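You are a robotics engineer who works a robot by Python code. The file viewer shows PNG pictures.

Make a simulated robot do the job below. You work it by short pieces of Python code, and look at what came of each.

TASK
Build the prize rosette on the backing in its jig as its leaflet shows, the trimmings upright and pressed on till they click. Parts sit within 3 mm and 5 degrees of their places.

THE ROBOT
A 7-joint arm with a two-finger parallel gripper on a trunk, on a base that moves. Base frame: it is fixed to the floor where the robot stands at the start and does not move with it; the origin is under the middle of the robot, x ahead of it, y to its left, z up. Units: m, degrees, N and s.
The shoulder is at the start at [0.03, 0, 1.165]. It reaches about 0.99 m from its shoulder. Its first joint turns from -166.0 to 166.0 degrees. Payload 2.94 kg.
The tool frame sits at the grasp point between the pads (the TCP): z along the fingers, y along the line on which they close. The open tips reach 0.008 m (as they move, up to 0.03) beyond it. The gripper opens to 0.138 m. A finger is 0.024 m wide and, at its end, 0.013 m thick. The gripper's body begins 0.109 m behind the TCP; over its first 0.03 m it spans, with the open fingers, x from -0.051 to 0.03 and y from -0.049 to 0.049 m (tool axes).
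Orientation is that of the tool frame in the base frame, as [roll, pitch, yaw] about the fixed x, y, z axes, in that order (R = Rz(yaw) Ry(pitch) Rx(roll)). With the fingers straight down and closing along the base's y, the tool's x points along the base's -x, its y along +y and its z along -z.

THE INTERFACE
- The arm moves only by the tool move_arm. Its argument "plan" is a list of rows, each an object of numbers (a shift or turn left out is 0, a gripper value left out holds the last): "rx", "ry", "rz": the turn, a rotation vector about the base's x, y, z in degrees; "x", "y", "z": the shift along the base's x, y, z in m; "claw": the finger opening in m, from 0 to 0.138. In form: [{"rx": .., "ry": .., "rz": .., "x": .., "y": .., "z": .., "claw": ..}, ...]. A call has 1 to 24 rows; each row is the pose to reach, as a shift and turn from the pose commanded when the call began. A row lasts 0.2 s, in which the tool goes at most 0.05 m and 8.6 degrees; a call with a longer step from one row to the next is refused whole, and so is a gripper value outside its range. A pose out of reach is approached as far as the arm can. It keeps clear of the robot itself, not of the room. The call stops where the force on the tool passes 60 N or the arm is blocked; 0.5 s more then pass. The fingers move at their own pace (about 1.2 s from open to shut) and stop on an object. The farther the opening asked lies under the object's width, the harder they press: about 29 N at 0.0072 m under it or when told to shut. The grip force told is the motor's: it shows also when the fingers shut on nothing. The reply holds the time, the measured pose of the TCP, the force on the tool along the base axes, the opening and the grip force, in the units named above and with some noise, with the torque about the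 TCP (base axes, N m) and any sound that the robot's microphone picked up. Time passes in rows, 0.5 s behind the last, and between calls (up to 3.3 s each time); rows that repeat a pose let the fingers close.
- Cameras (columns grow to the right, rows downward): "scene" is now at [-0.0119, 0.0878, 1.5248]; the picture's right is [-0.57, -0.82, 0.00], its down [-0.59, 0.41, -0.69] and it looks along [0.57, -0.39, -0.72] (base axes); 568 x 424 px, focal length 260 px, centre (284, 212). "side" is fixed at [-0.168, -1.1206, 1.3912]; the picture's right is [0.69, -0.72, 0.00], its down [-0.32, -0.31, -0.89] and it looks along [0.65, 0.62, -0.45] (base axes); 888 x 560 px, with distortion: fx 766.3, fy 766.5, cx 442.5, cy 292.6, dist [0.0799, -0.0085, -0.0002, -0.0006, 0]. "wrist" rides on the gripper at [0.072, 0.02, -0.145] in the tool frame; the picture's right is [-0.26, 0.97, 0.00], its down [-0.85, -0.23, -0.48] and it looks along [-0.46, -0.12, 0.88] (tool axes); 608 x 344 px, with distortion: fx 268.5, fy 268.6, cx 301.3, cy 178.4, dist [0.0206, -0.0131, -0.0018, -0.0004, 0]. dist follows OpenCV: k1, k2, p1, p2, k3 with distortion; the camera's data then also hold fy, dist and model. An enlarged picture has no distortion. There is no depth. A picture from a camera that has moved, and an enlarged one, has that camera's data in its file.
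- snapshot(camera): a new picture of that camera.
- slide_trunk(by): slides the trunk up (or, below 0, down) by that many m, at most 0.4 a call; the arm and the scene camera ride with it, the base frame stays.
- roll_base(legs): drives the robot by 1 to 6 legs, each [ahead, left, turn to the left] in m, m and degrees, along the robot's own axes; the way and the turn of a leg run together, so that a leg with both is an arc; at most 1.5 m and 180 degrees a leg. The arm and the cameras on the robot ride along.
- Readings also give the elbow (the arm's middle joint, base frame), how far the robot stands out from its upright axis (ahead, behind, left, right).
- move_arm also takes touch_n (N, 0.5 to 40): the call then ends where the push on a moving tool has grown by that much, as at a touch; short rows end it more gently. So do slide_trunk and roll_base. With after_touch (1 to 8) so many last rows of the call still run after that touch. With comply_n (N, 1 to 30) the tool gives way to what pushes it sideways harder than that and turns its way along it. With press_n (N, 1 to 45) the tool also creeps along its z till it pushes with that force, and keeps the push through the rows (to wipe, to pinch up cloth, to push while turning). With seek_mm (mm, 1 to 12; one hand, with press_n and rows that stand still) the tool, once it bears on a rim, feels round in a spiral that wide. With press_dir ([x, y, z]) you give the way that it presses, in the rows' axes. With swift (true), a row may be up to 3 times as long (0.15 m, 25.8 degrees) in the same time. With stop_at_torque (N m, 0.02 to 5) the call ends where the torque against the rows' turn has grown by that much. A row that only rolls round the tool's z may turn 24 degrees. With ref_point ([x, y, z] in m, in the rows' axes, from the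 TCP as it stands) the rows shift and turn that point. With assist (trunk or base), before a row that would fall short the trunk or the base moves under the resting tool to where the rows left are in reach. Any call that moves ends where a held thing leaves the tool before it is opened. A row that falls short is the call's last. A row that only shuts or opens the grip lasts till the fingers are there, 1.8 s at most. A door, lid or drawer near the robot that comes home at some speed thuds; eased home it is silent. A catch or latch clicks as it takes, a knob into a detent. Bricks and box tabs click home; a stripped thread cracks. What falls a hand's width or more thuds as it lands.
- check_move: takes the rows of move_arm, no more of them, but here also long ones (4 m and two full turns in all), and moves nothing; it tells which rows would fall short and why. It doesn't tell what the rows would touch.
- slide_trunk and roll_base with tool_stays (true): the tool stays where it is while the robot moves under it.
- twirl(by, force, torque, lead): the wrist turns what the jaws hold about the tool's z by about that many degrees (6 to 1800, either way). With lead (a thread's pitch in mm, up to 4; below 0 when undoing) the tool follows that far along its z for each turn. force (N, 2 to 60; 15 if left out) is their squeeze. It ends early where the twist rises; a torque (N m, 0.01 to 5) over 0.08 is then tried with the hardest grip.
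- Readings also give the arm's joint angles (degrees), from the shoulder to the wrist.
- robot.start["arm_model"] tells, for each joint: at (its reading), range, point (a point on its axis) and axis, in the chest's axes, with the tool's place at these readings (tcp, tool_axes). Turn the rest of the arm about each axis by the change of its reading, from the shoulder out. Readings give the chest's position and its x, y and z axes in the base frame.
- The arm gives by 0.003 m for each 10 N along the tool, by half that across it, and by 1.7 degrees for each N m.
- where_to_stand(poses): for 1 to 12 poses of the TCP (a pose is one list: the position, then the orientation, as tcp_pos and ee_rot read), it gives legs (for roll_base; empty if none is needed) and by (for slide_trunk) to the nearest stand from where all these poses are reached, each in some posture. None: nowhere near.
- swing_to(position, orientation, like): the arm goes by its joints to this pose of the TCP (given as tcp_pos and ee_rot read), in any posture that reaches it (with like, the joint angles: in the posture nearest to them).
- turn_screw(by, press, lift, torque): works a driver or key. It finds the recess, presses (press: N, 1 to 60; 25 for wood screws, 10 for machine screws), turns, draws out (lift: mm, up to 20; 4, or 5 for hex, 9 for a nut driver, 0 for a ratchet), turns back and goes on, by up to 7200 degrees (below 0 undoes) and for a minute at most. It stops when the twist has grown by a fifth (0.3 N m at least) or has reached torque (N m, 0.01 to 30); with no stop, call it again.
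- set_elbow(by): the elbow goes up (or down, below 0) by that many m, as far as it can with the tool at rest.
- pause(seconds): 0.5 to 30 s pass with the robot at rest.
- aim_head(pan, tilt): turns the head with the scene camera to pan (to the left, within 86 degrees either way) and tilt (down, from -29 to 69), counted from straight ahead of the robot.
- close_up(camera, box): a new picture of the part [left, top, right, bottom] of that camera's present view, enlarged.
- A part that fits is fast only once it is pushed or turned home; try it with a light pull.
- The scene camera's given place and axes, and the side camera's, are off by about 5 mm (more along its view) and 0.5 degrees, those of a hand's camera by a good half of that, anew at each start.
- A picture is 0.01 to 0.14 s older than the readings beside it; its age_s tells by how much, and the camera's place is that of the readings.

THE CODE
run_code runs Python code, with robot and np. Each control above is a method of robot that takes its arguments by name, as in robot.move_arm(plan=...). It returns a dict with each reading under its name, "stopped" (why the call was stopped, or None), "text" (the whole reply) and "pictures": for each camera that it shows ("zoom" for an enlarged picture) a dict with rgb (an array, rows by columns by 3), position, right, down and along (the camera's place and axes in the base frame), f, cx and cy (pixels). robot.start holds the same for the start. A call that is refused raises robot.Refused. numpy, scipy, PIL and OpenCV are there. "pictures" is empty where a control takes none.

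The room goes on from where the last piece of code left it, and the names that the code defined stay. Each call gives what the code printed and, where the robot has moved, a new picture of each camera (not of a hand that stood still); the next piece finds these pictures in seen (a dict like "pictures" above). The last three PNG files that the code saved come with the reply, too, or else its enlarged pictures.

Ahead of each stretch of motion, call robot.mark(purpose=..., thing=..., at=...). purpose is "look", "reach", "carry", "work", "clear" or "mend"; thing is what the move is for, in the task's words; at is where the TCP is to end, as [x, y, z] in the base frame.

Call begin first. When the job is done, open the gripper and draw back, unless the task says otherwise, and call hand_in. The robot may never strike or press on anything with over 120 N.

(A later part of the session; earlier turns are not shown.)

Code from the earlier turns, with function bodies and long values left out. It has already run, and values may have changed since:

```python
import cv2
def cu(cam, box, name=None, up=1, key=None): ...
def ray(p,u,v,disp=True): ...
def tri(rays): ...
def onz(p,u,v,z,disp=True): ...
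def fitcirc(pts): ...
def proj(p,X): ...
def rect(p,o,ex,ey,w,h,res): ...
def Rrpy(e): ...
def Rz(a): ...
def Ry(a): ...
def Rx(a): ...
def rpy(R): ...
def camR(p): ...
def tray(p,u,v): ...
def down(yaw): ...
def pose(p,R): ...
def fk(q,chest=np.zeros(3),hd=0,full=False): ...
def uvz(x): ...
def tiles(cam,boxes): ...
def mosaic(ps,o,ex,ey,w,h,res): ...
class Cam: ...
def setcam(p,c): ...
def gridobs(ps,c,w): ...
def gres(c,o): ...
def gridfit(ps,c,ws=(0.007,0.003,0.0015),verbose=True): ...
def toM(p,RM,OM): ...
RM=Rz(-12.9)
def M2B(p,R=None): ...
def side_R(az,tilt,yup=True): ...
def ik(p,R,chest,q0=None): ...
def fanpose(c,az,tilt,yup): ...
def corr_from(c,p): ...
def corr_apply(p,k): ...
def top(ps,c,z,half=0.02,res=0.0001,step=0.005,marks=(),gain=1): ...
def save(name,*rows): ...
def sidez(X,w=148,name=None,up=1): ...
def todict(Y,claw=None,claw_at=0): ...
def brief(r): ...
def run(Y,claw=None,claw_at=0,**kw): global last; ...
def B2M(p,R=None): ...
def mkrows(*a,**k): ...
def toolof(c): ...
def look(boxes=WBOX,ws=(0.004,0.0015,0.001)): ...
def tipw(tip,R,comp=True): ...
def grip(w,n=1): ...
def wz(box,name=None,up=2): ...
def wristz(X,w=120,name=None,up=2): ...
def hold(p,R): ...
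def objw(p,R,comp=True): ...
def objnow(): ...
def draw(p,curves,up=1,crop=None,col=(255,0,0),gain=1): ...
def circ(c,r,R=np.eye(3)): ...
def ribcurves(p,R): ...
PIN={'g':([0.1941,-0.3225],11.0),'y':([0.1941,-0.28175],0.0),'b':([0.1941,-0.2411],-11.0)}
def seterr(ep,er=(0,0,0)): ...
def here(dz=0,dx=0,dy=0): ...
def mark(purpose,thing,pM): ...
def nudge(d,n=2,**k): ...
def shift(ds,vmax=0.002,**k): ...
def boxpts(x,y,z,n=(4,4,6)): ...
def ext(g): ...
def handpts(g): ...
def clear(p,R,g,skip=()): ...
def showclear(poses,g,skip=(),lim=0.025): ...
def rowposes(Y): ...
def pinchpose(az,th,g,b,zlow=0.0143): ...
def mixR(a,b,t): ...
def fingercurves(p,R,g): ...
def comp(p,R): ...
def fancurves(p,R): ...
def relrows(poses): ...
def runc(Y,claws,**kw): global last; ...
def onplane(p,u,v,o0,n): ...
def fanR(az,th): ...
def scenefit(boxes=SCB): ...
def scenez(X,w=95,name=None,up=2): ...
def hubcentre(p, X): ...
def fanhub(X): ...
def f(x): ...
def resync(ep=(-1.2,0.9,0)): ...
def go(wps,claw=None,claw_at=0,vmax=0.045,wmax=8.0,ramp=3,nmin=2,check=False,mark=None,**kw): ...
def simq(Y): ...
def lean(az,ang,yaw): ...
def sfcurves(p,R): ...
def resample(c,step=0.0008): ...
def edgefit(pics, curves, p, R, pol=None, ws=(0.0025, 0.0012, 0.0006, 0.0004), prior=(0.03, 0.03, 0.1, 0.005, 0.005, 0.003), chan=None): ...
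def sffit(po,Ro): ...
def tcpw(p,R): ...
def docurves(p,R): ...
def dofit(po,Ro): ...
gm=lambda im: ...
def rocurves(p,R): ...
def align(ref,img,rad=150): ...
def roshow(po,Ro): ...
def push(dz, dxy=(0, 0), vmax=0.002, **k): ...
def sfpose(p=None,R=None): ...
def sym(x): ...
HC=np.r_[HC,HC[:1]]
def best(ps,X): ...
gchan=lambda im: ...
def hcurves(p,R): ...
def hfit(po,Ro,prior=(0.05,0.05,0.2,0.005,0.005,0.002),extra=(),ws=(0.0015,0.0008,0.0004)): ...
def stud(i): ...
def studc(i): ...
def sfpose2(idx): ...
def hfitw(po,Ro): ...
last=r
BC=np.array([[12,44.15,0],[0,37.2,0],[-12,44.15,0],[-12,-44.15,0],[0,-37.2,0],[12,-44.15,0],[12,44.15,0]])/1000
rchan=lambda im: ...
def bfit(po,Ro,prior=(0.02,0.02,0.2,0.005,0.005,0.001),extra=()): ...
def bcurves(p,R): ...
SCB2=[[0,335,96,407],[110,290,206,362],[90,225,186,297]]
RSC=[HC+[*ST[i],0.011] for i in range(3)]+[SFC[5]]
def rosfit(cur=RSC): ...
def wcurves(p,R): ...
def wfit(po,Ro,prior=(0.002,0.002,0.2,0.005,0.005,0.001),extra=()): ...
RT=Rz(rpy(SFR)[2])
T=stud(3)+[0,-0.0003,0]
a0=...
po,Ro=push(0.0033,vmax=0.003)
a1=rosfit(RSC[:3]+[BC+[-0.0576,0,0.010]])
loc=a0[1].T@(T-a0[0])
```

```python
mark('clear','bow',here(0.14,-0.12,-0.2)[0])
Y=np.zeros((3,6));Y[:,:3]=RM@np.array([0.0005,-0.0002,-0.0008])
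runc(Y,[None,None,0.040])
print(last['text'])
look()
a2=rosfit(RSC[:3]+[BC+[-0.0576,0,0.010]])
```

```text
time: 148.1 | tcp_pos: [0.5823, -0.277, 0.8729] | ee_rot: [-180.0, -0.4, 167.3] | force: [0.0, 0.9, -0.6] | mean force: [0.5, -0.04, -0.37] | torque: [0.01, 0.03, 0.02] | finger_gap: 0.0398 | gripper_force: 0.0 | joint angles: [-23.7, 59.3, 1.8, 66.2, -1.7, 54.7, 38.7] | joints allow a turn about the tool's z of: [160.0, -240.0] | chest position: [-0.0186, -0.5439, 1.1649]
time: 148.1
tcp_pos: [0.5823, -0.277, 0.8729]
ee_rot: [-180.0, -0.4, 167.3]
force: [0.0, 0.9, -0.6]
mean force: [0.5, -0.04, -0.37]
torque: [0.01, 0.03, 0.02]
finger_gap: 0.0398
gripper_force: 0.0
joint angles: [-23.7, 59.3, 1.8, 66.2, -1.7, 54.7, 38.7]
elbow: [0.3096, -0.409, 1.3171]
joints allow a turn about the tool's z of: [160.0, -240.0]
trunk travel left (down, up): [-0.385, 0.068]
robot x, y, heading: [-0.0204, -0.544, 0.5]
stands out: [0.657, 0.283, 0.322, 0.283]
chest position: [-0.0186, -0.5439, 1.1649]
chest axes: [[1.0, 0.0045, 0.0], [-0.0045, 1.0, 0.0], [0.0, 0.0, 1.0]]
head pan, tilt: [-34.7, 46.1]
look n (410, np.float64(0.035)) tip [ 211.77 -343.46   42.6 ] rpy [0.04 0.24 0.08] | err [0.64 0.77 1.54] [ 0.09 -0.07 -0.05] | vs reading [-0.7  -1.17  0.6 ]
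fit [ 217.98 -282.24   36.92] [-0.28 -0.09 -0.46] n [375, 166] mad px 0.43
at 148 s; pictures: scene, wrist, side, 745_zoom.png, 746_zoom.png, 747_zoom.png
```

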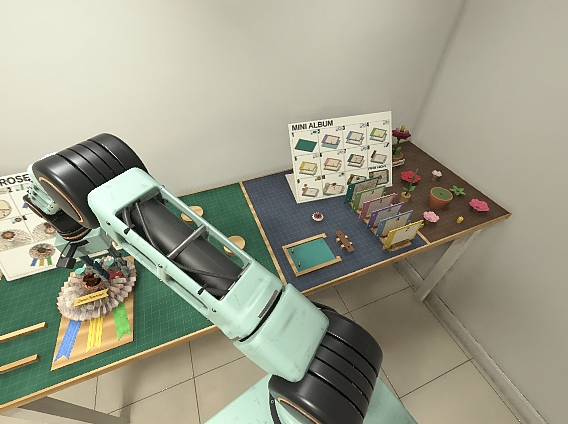

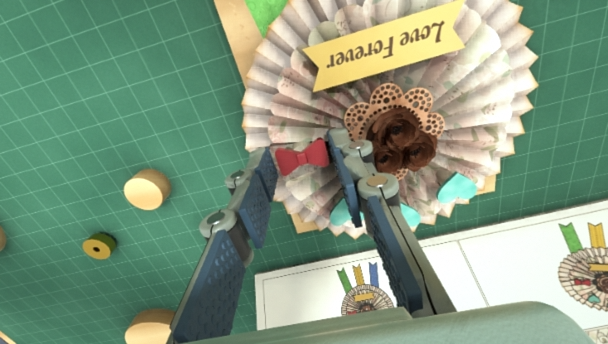

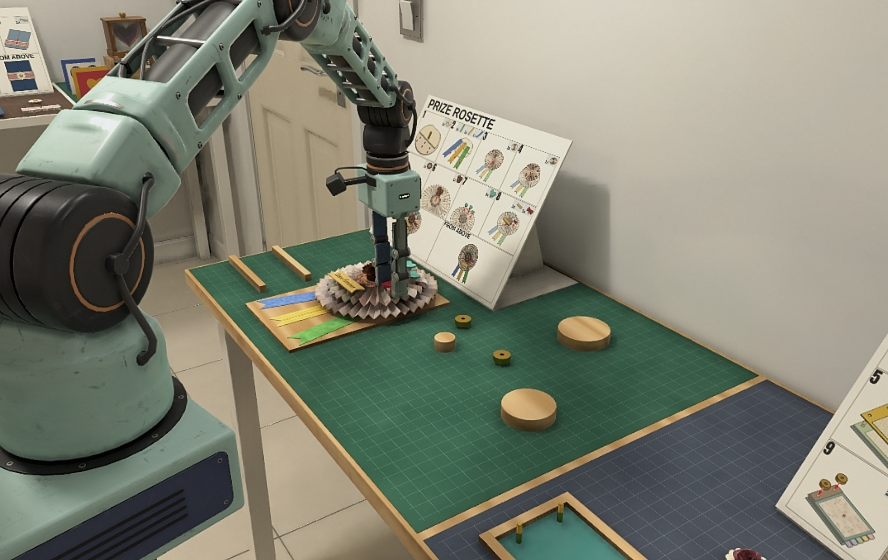

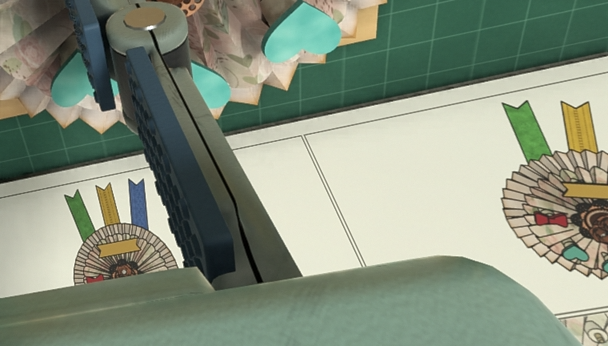

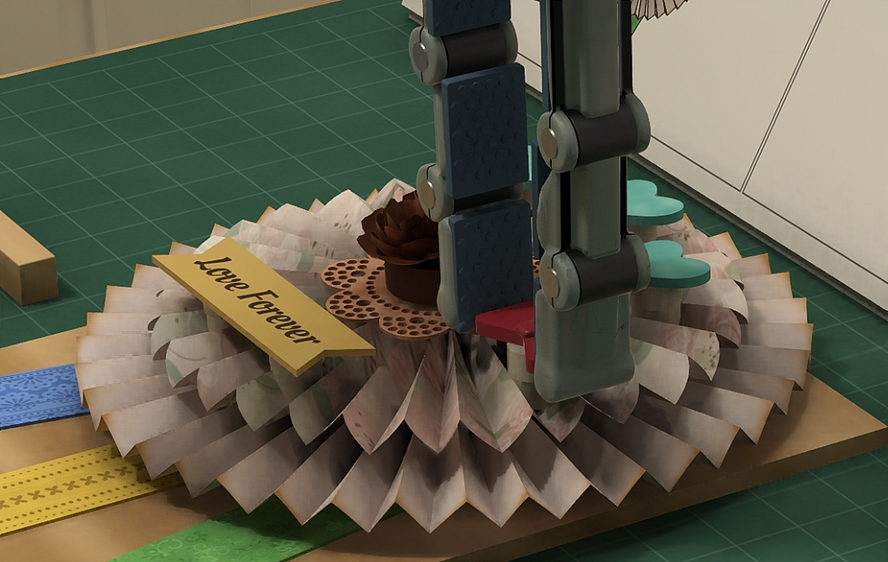

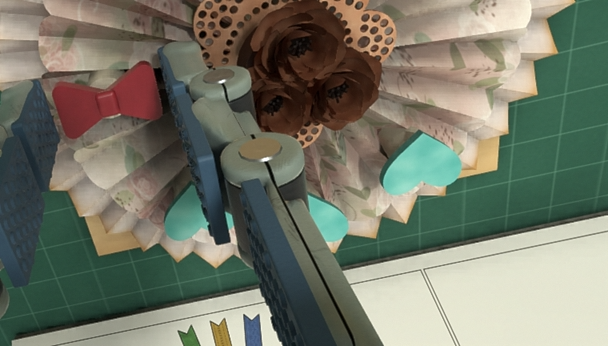

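```python
go([here(0.05,0,-0.001), here(0.17,-0.10,-0.18)], claw=0.07, claw_at=0.6, mark=('clear','bow'))
print(last['stopped'], 'heard' in last['text'])
```

```text
time: 150.5 | tcp_pos: [0.4455, -0.4305, 1.0408] | ee_rot: [179.9, 0.0, 167.1] | force: [-0.5, 0.3, -0.5] | torque: [-0.01, -0.01, -0.03] | finger_gap: 0.0696 | gripper_force: 0.1 | joint angles: [-13.6, 18.7, 0.9, 108.0, -0.3, 53.3, 27.7] | joints allow a turn about the tool's z of: [200.0, -250.0] | chest position: [-0.0185, -0.5439, 1.1649]
None False
at 151 s; pictures: scene, wrist, side
```

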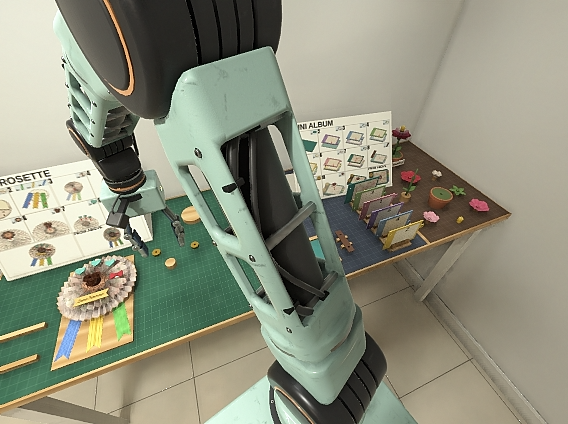

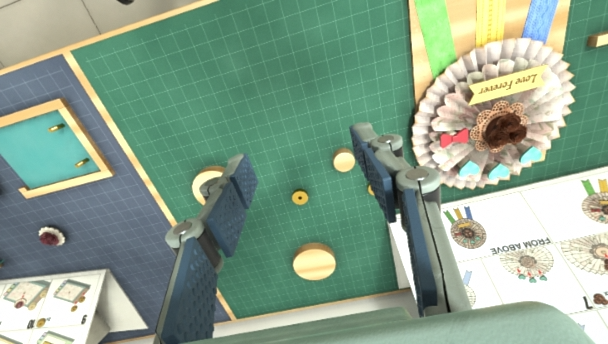

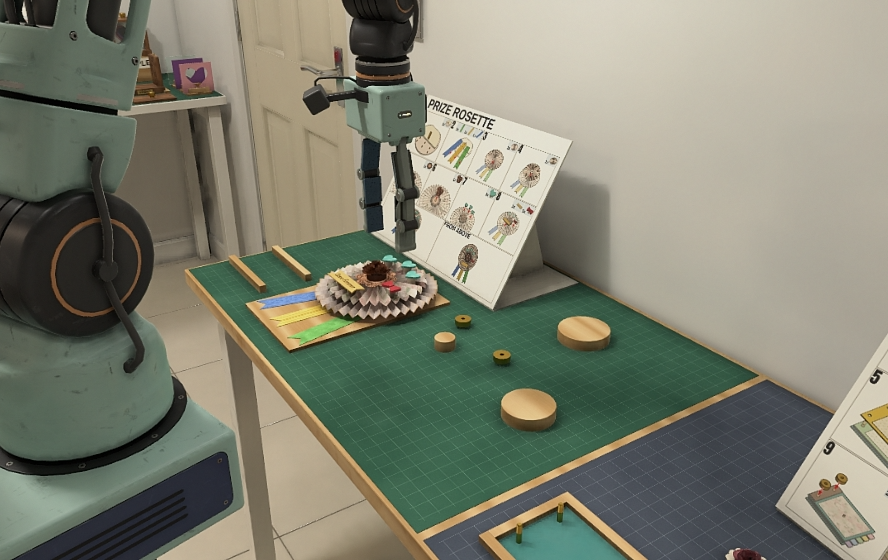

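```python
look()
a3=rosfit(RSC[:3]+[BC+[-0.0576,0,0.010]])
z1=robot.close_up(camera='scene',box=[0,235,170,362])
z2=robot.close_up(camera='side',box=[235,235,495,399])
z3=robot.close_up(camera='wrist',box=[310,30,608,199])
```

```text
look n (844, np.float64(0.049)) tip [ 111.99 -523.66  211.85] rpy [ 0.1  -0.06  0.09] | err [0.71 0.53 0.79] [ 0.16 -0.37 -0.03] | vs reading [-1.11 -0.5   0.2 ]
fit [ 217.75 -282.39   37.12] [-0.1  -0.03 -0.34] n [532, 497] mad px 0.28
at 151 s; pictures: 758_zoom.png, 759_zoom.png, 760_zoom.png
```

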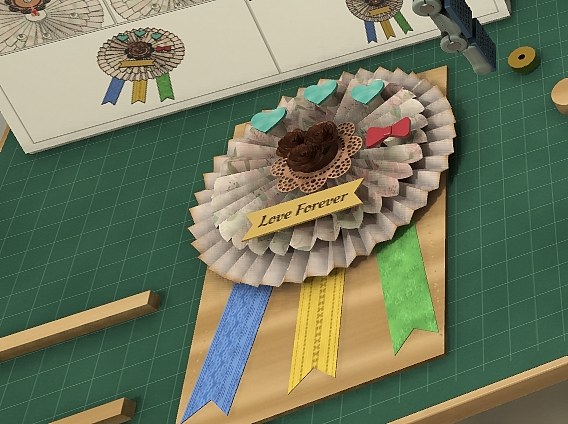

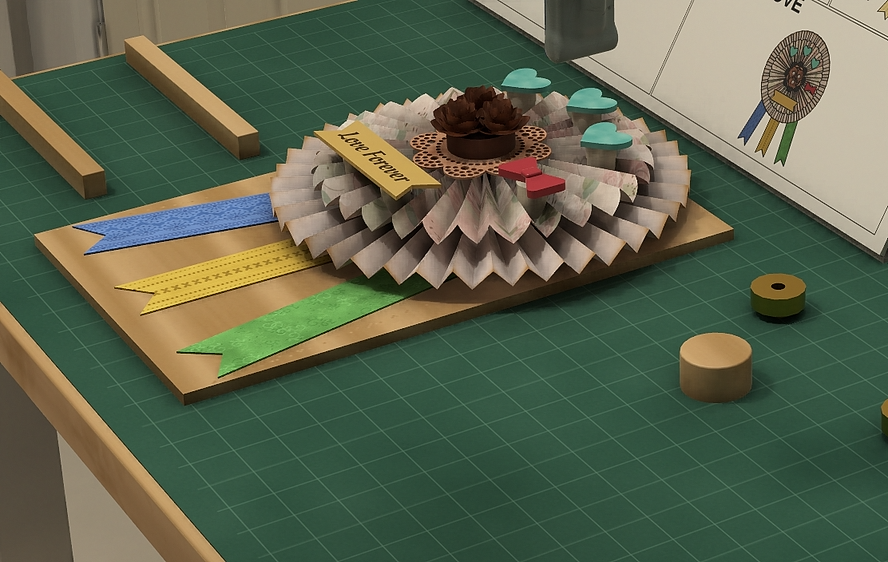

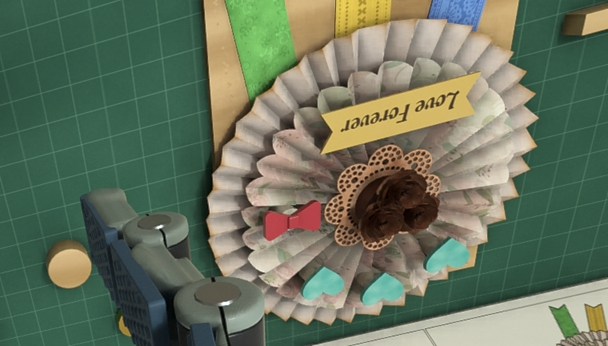

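```python
SFp,SFR=a3
try: scenefit(SCB2)
except Exception as e: print('scenefit',e)
cur=[]
for i in range(3): cur+=hcurves(stud(i)+SFR@[0,0,0.011],SFR)[:1]
cur+=wcurves(stud(3)+SFR@[0,0,0.012],SFR)[:-1]
cur+=bcurves((stud(4)+stud(5))/2+SFR@[0,0,0.010],SFR)[:1]
rc=[]
for k in (PIN if isinstance(PIN,dict) else range(len(PIN))):
    rc+=ribcurves(np.r_[PIN[k][0],0.0072],Rz(PIN[k][1]))[:1]
    print(k,PIN[k])
pw=wristz(SFp+[0,0,0.01],190)
ps=sidez(SFp+[0,0,0.0],148)
pr=sidez([0.08,-0.282,0.007],148)
save('f1.png',draw(pw,cur,2))
save('f2.png',draw(ps,cur,1),draw(pr,rc,1))
# per-part fits
for i in range(3):
    p0=stud(i)+SFR@[0,0,0.011]
    q=edgefit([ps,wristz(p0,102)],[HC],p0,SFR,ws=(0.0012,0.0006,0.0004),chan=lambda im:np.log(im[...,1]+im[...,2]+20)-np.log(2*im[...,0]+20))
    print('heart',i,np.round((q[0]-p0)*1000,2))
p0=stud(3)+SFR@[0,0,0.012]
pb=wristz(p0,102)
pl=robot.close_up(camera='wrist',box=[420,200,522,258])['pictures']['zoom']['rgb']
save('f3.png',[top(pw,SFp,SFp[2]+0.011,half=0.09,res=0.0003),cv2.resize(pl[::-1,::-1][:,130:480],None,fx=1.7,fy=1.7)],draw(pb,wcurves(p0,SFR)[:-1],2,col=(0,0,255),crop=(p0,700,400)))
```

```text
gridfit n 355 mad mm 0.011 dC [-1.2809 -0.4292 -0.2231] dR [ 0.0215 -0.0135  0.0062]
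g ([0.1941, -0.3225], 11.0)
y ([0.1941, -0.28175], 0.0)
b ([0.1941, -0.2411], -11.0)
fit [ 262.67 -242.76   47.97] [ 2.07 -1.31 -0.71] n [64, 97] mad px 0.35
heart 0 [ 0.09 -0.27 -0.1 ]
fit [ 277.65 -282.95   48.14] [ 2.61 -1.51 -0.35] n [72, 93] mad px 0.29
heart 1 [-0.09 -0.22 -0.01]
fit [ 261.93 -322.94   47.95] [ 1.6  -1.29 -0.5 ] n [99, 93] mad px 0.33
heart 2 [-0.17 -0.15 -0.26]
at 151 s; pictures: f1.png, f2.png, f3.png
```

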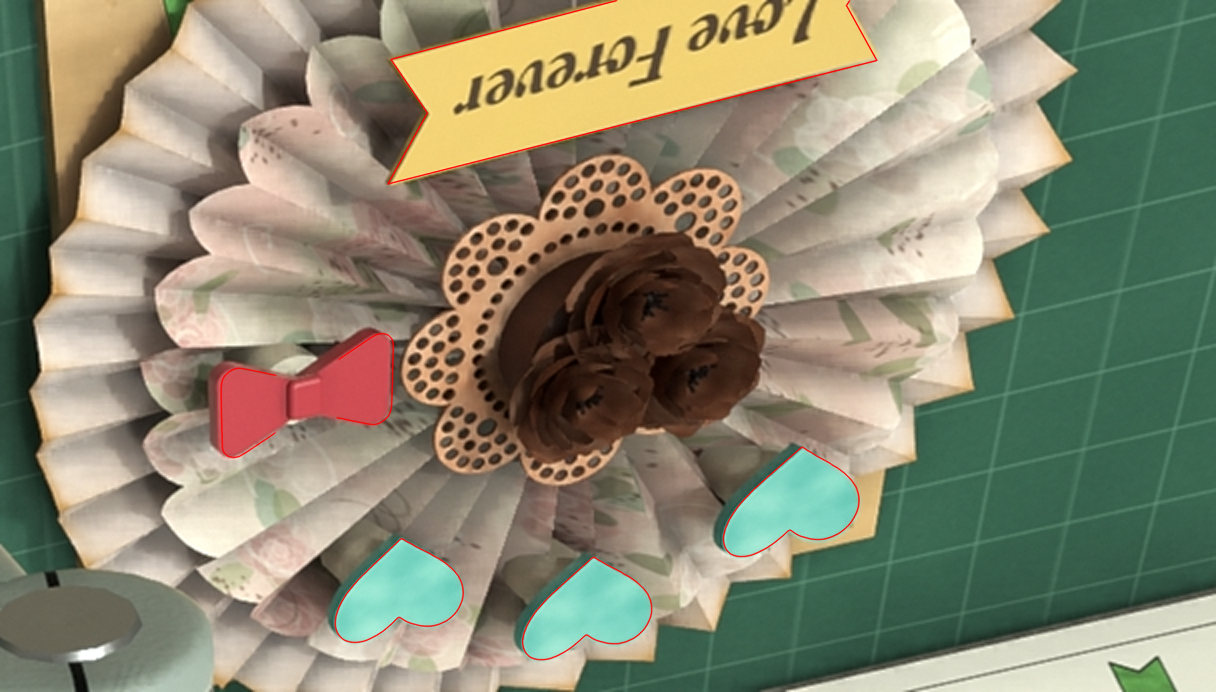

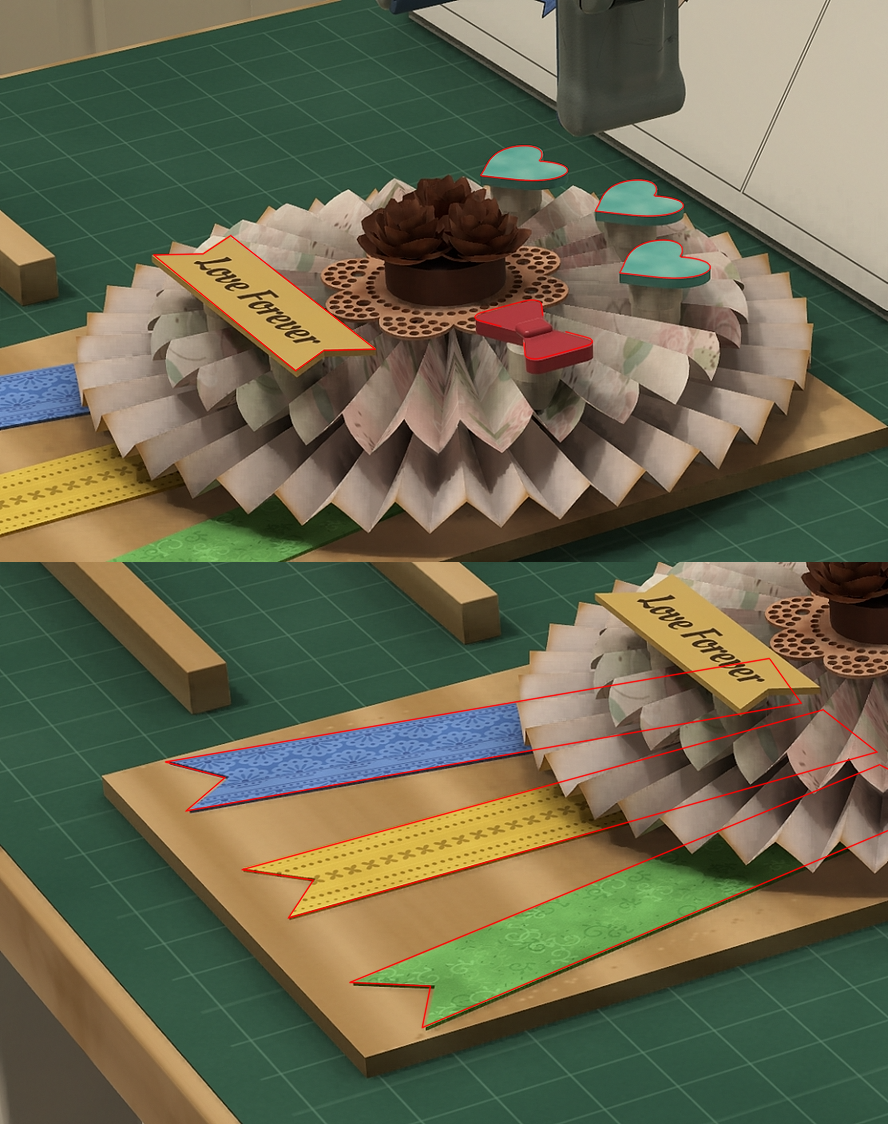

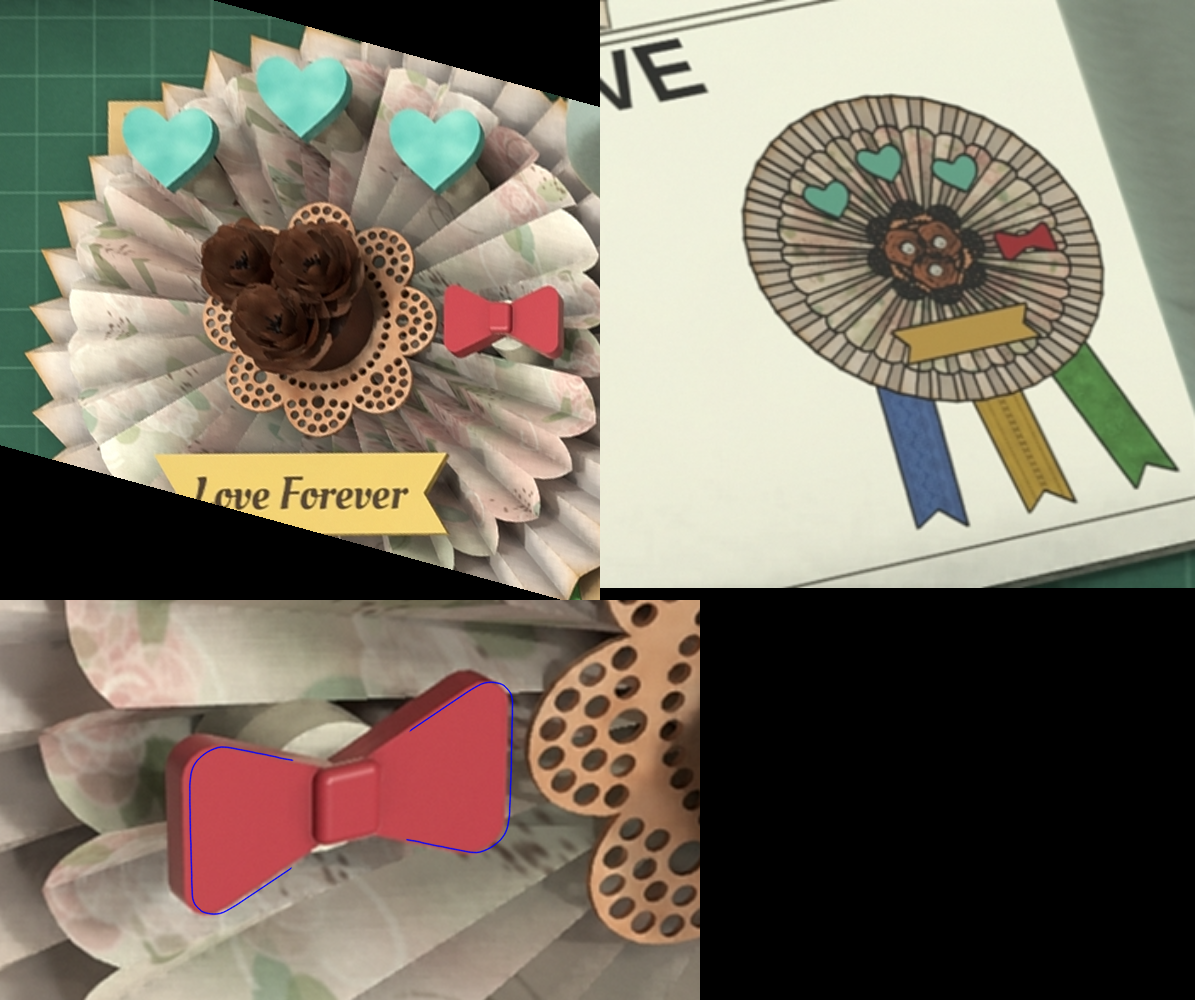

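Request:
hand_in()

```text
Handed in.
```

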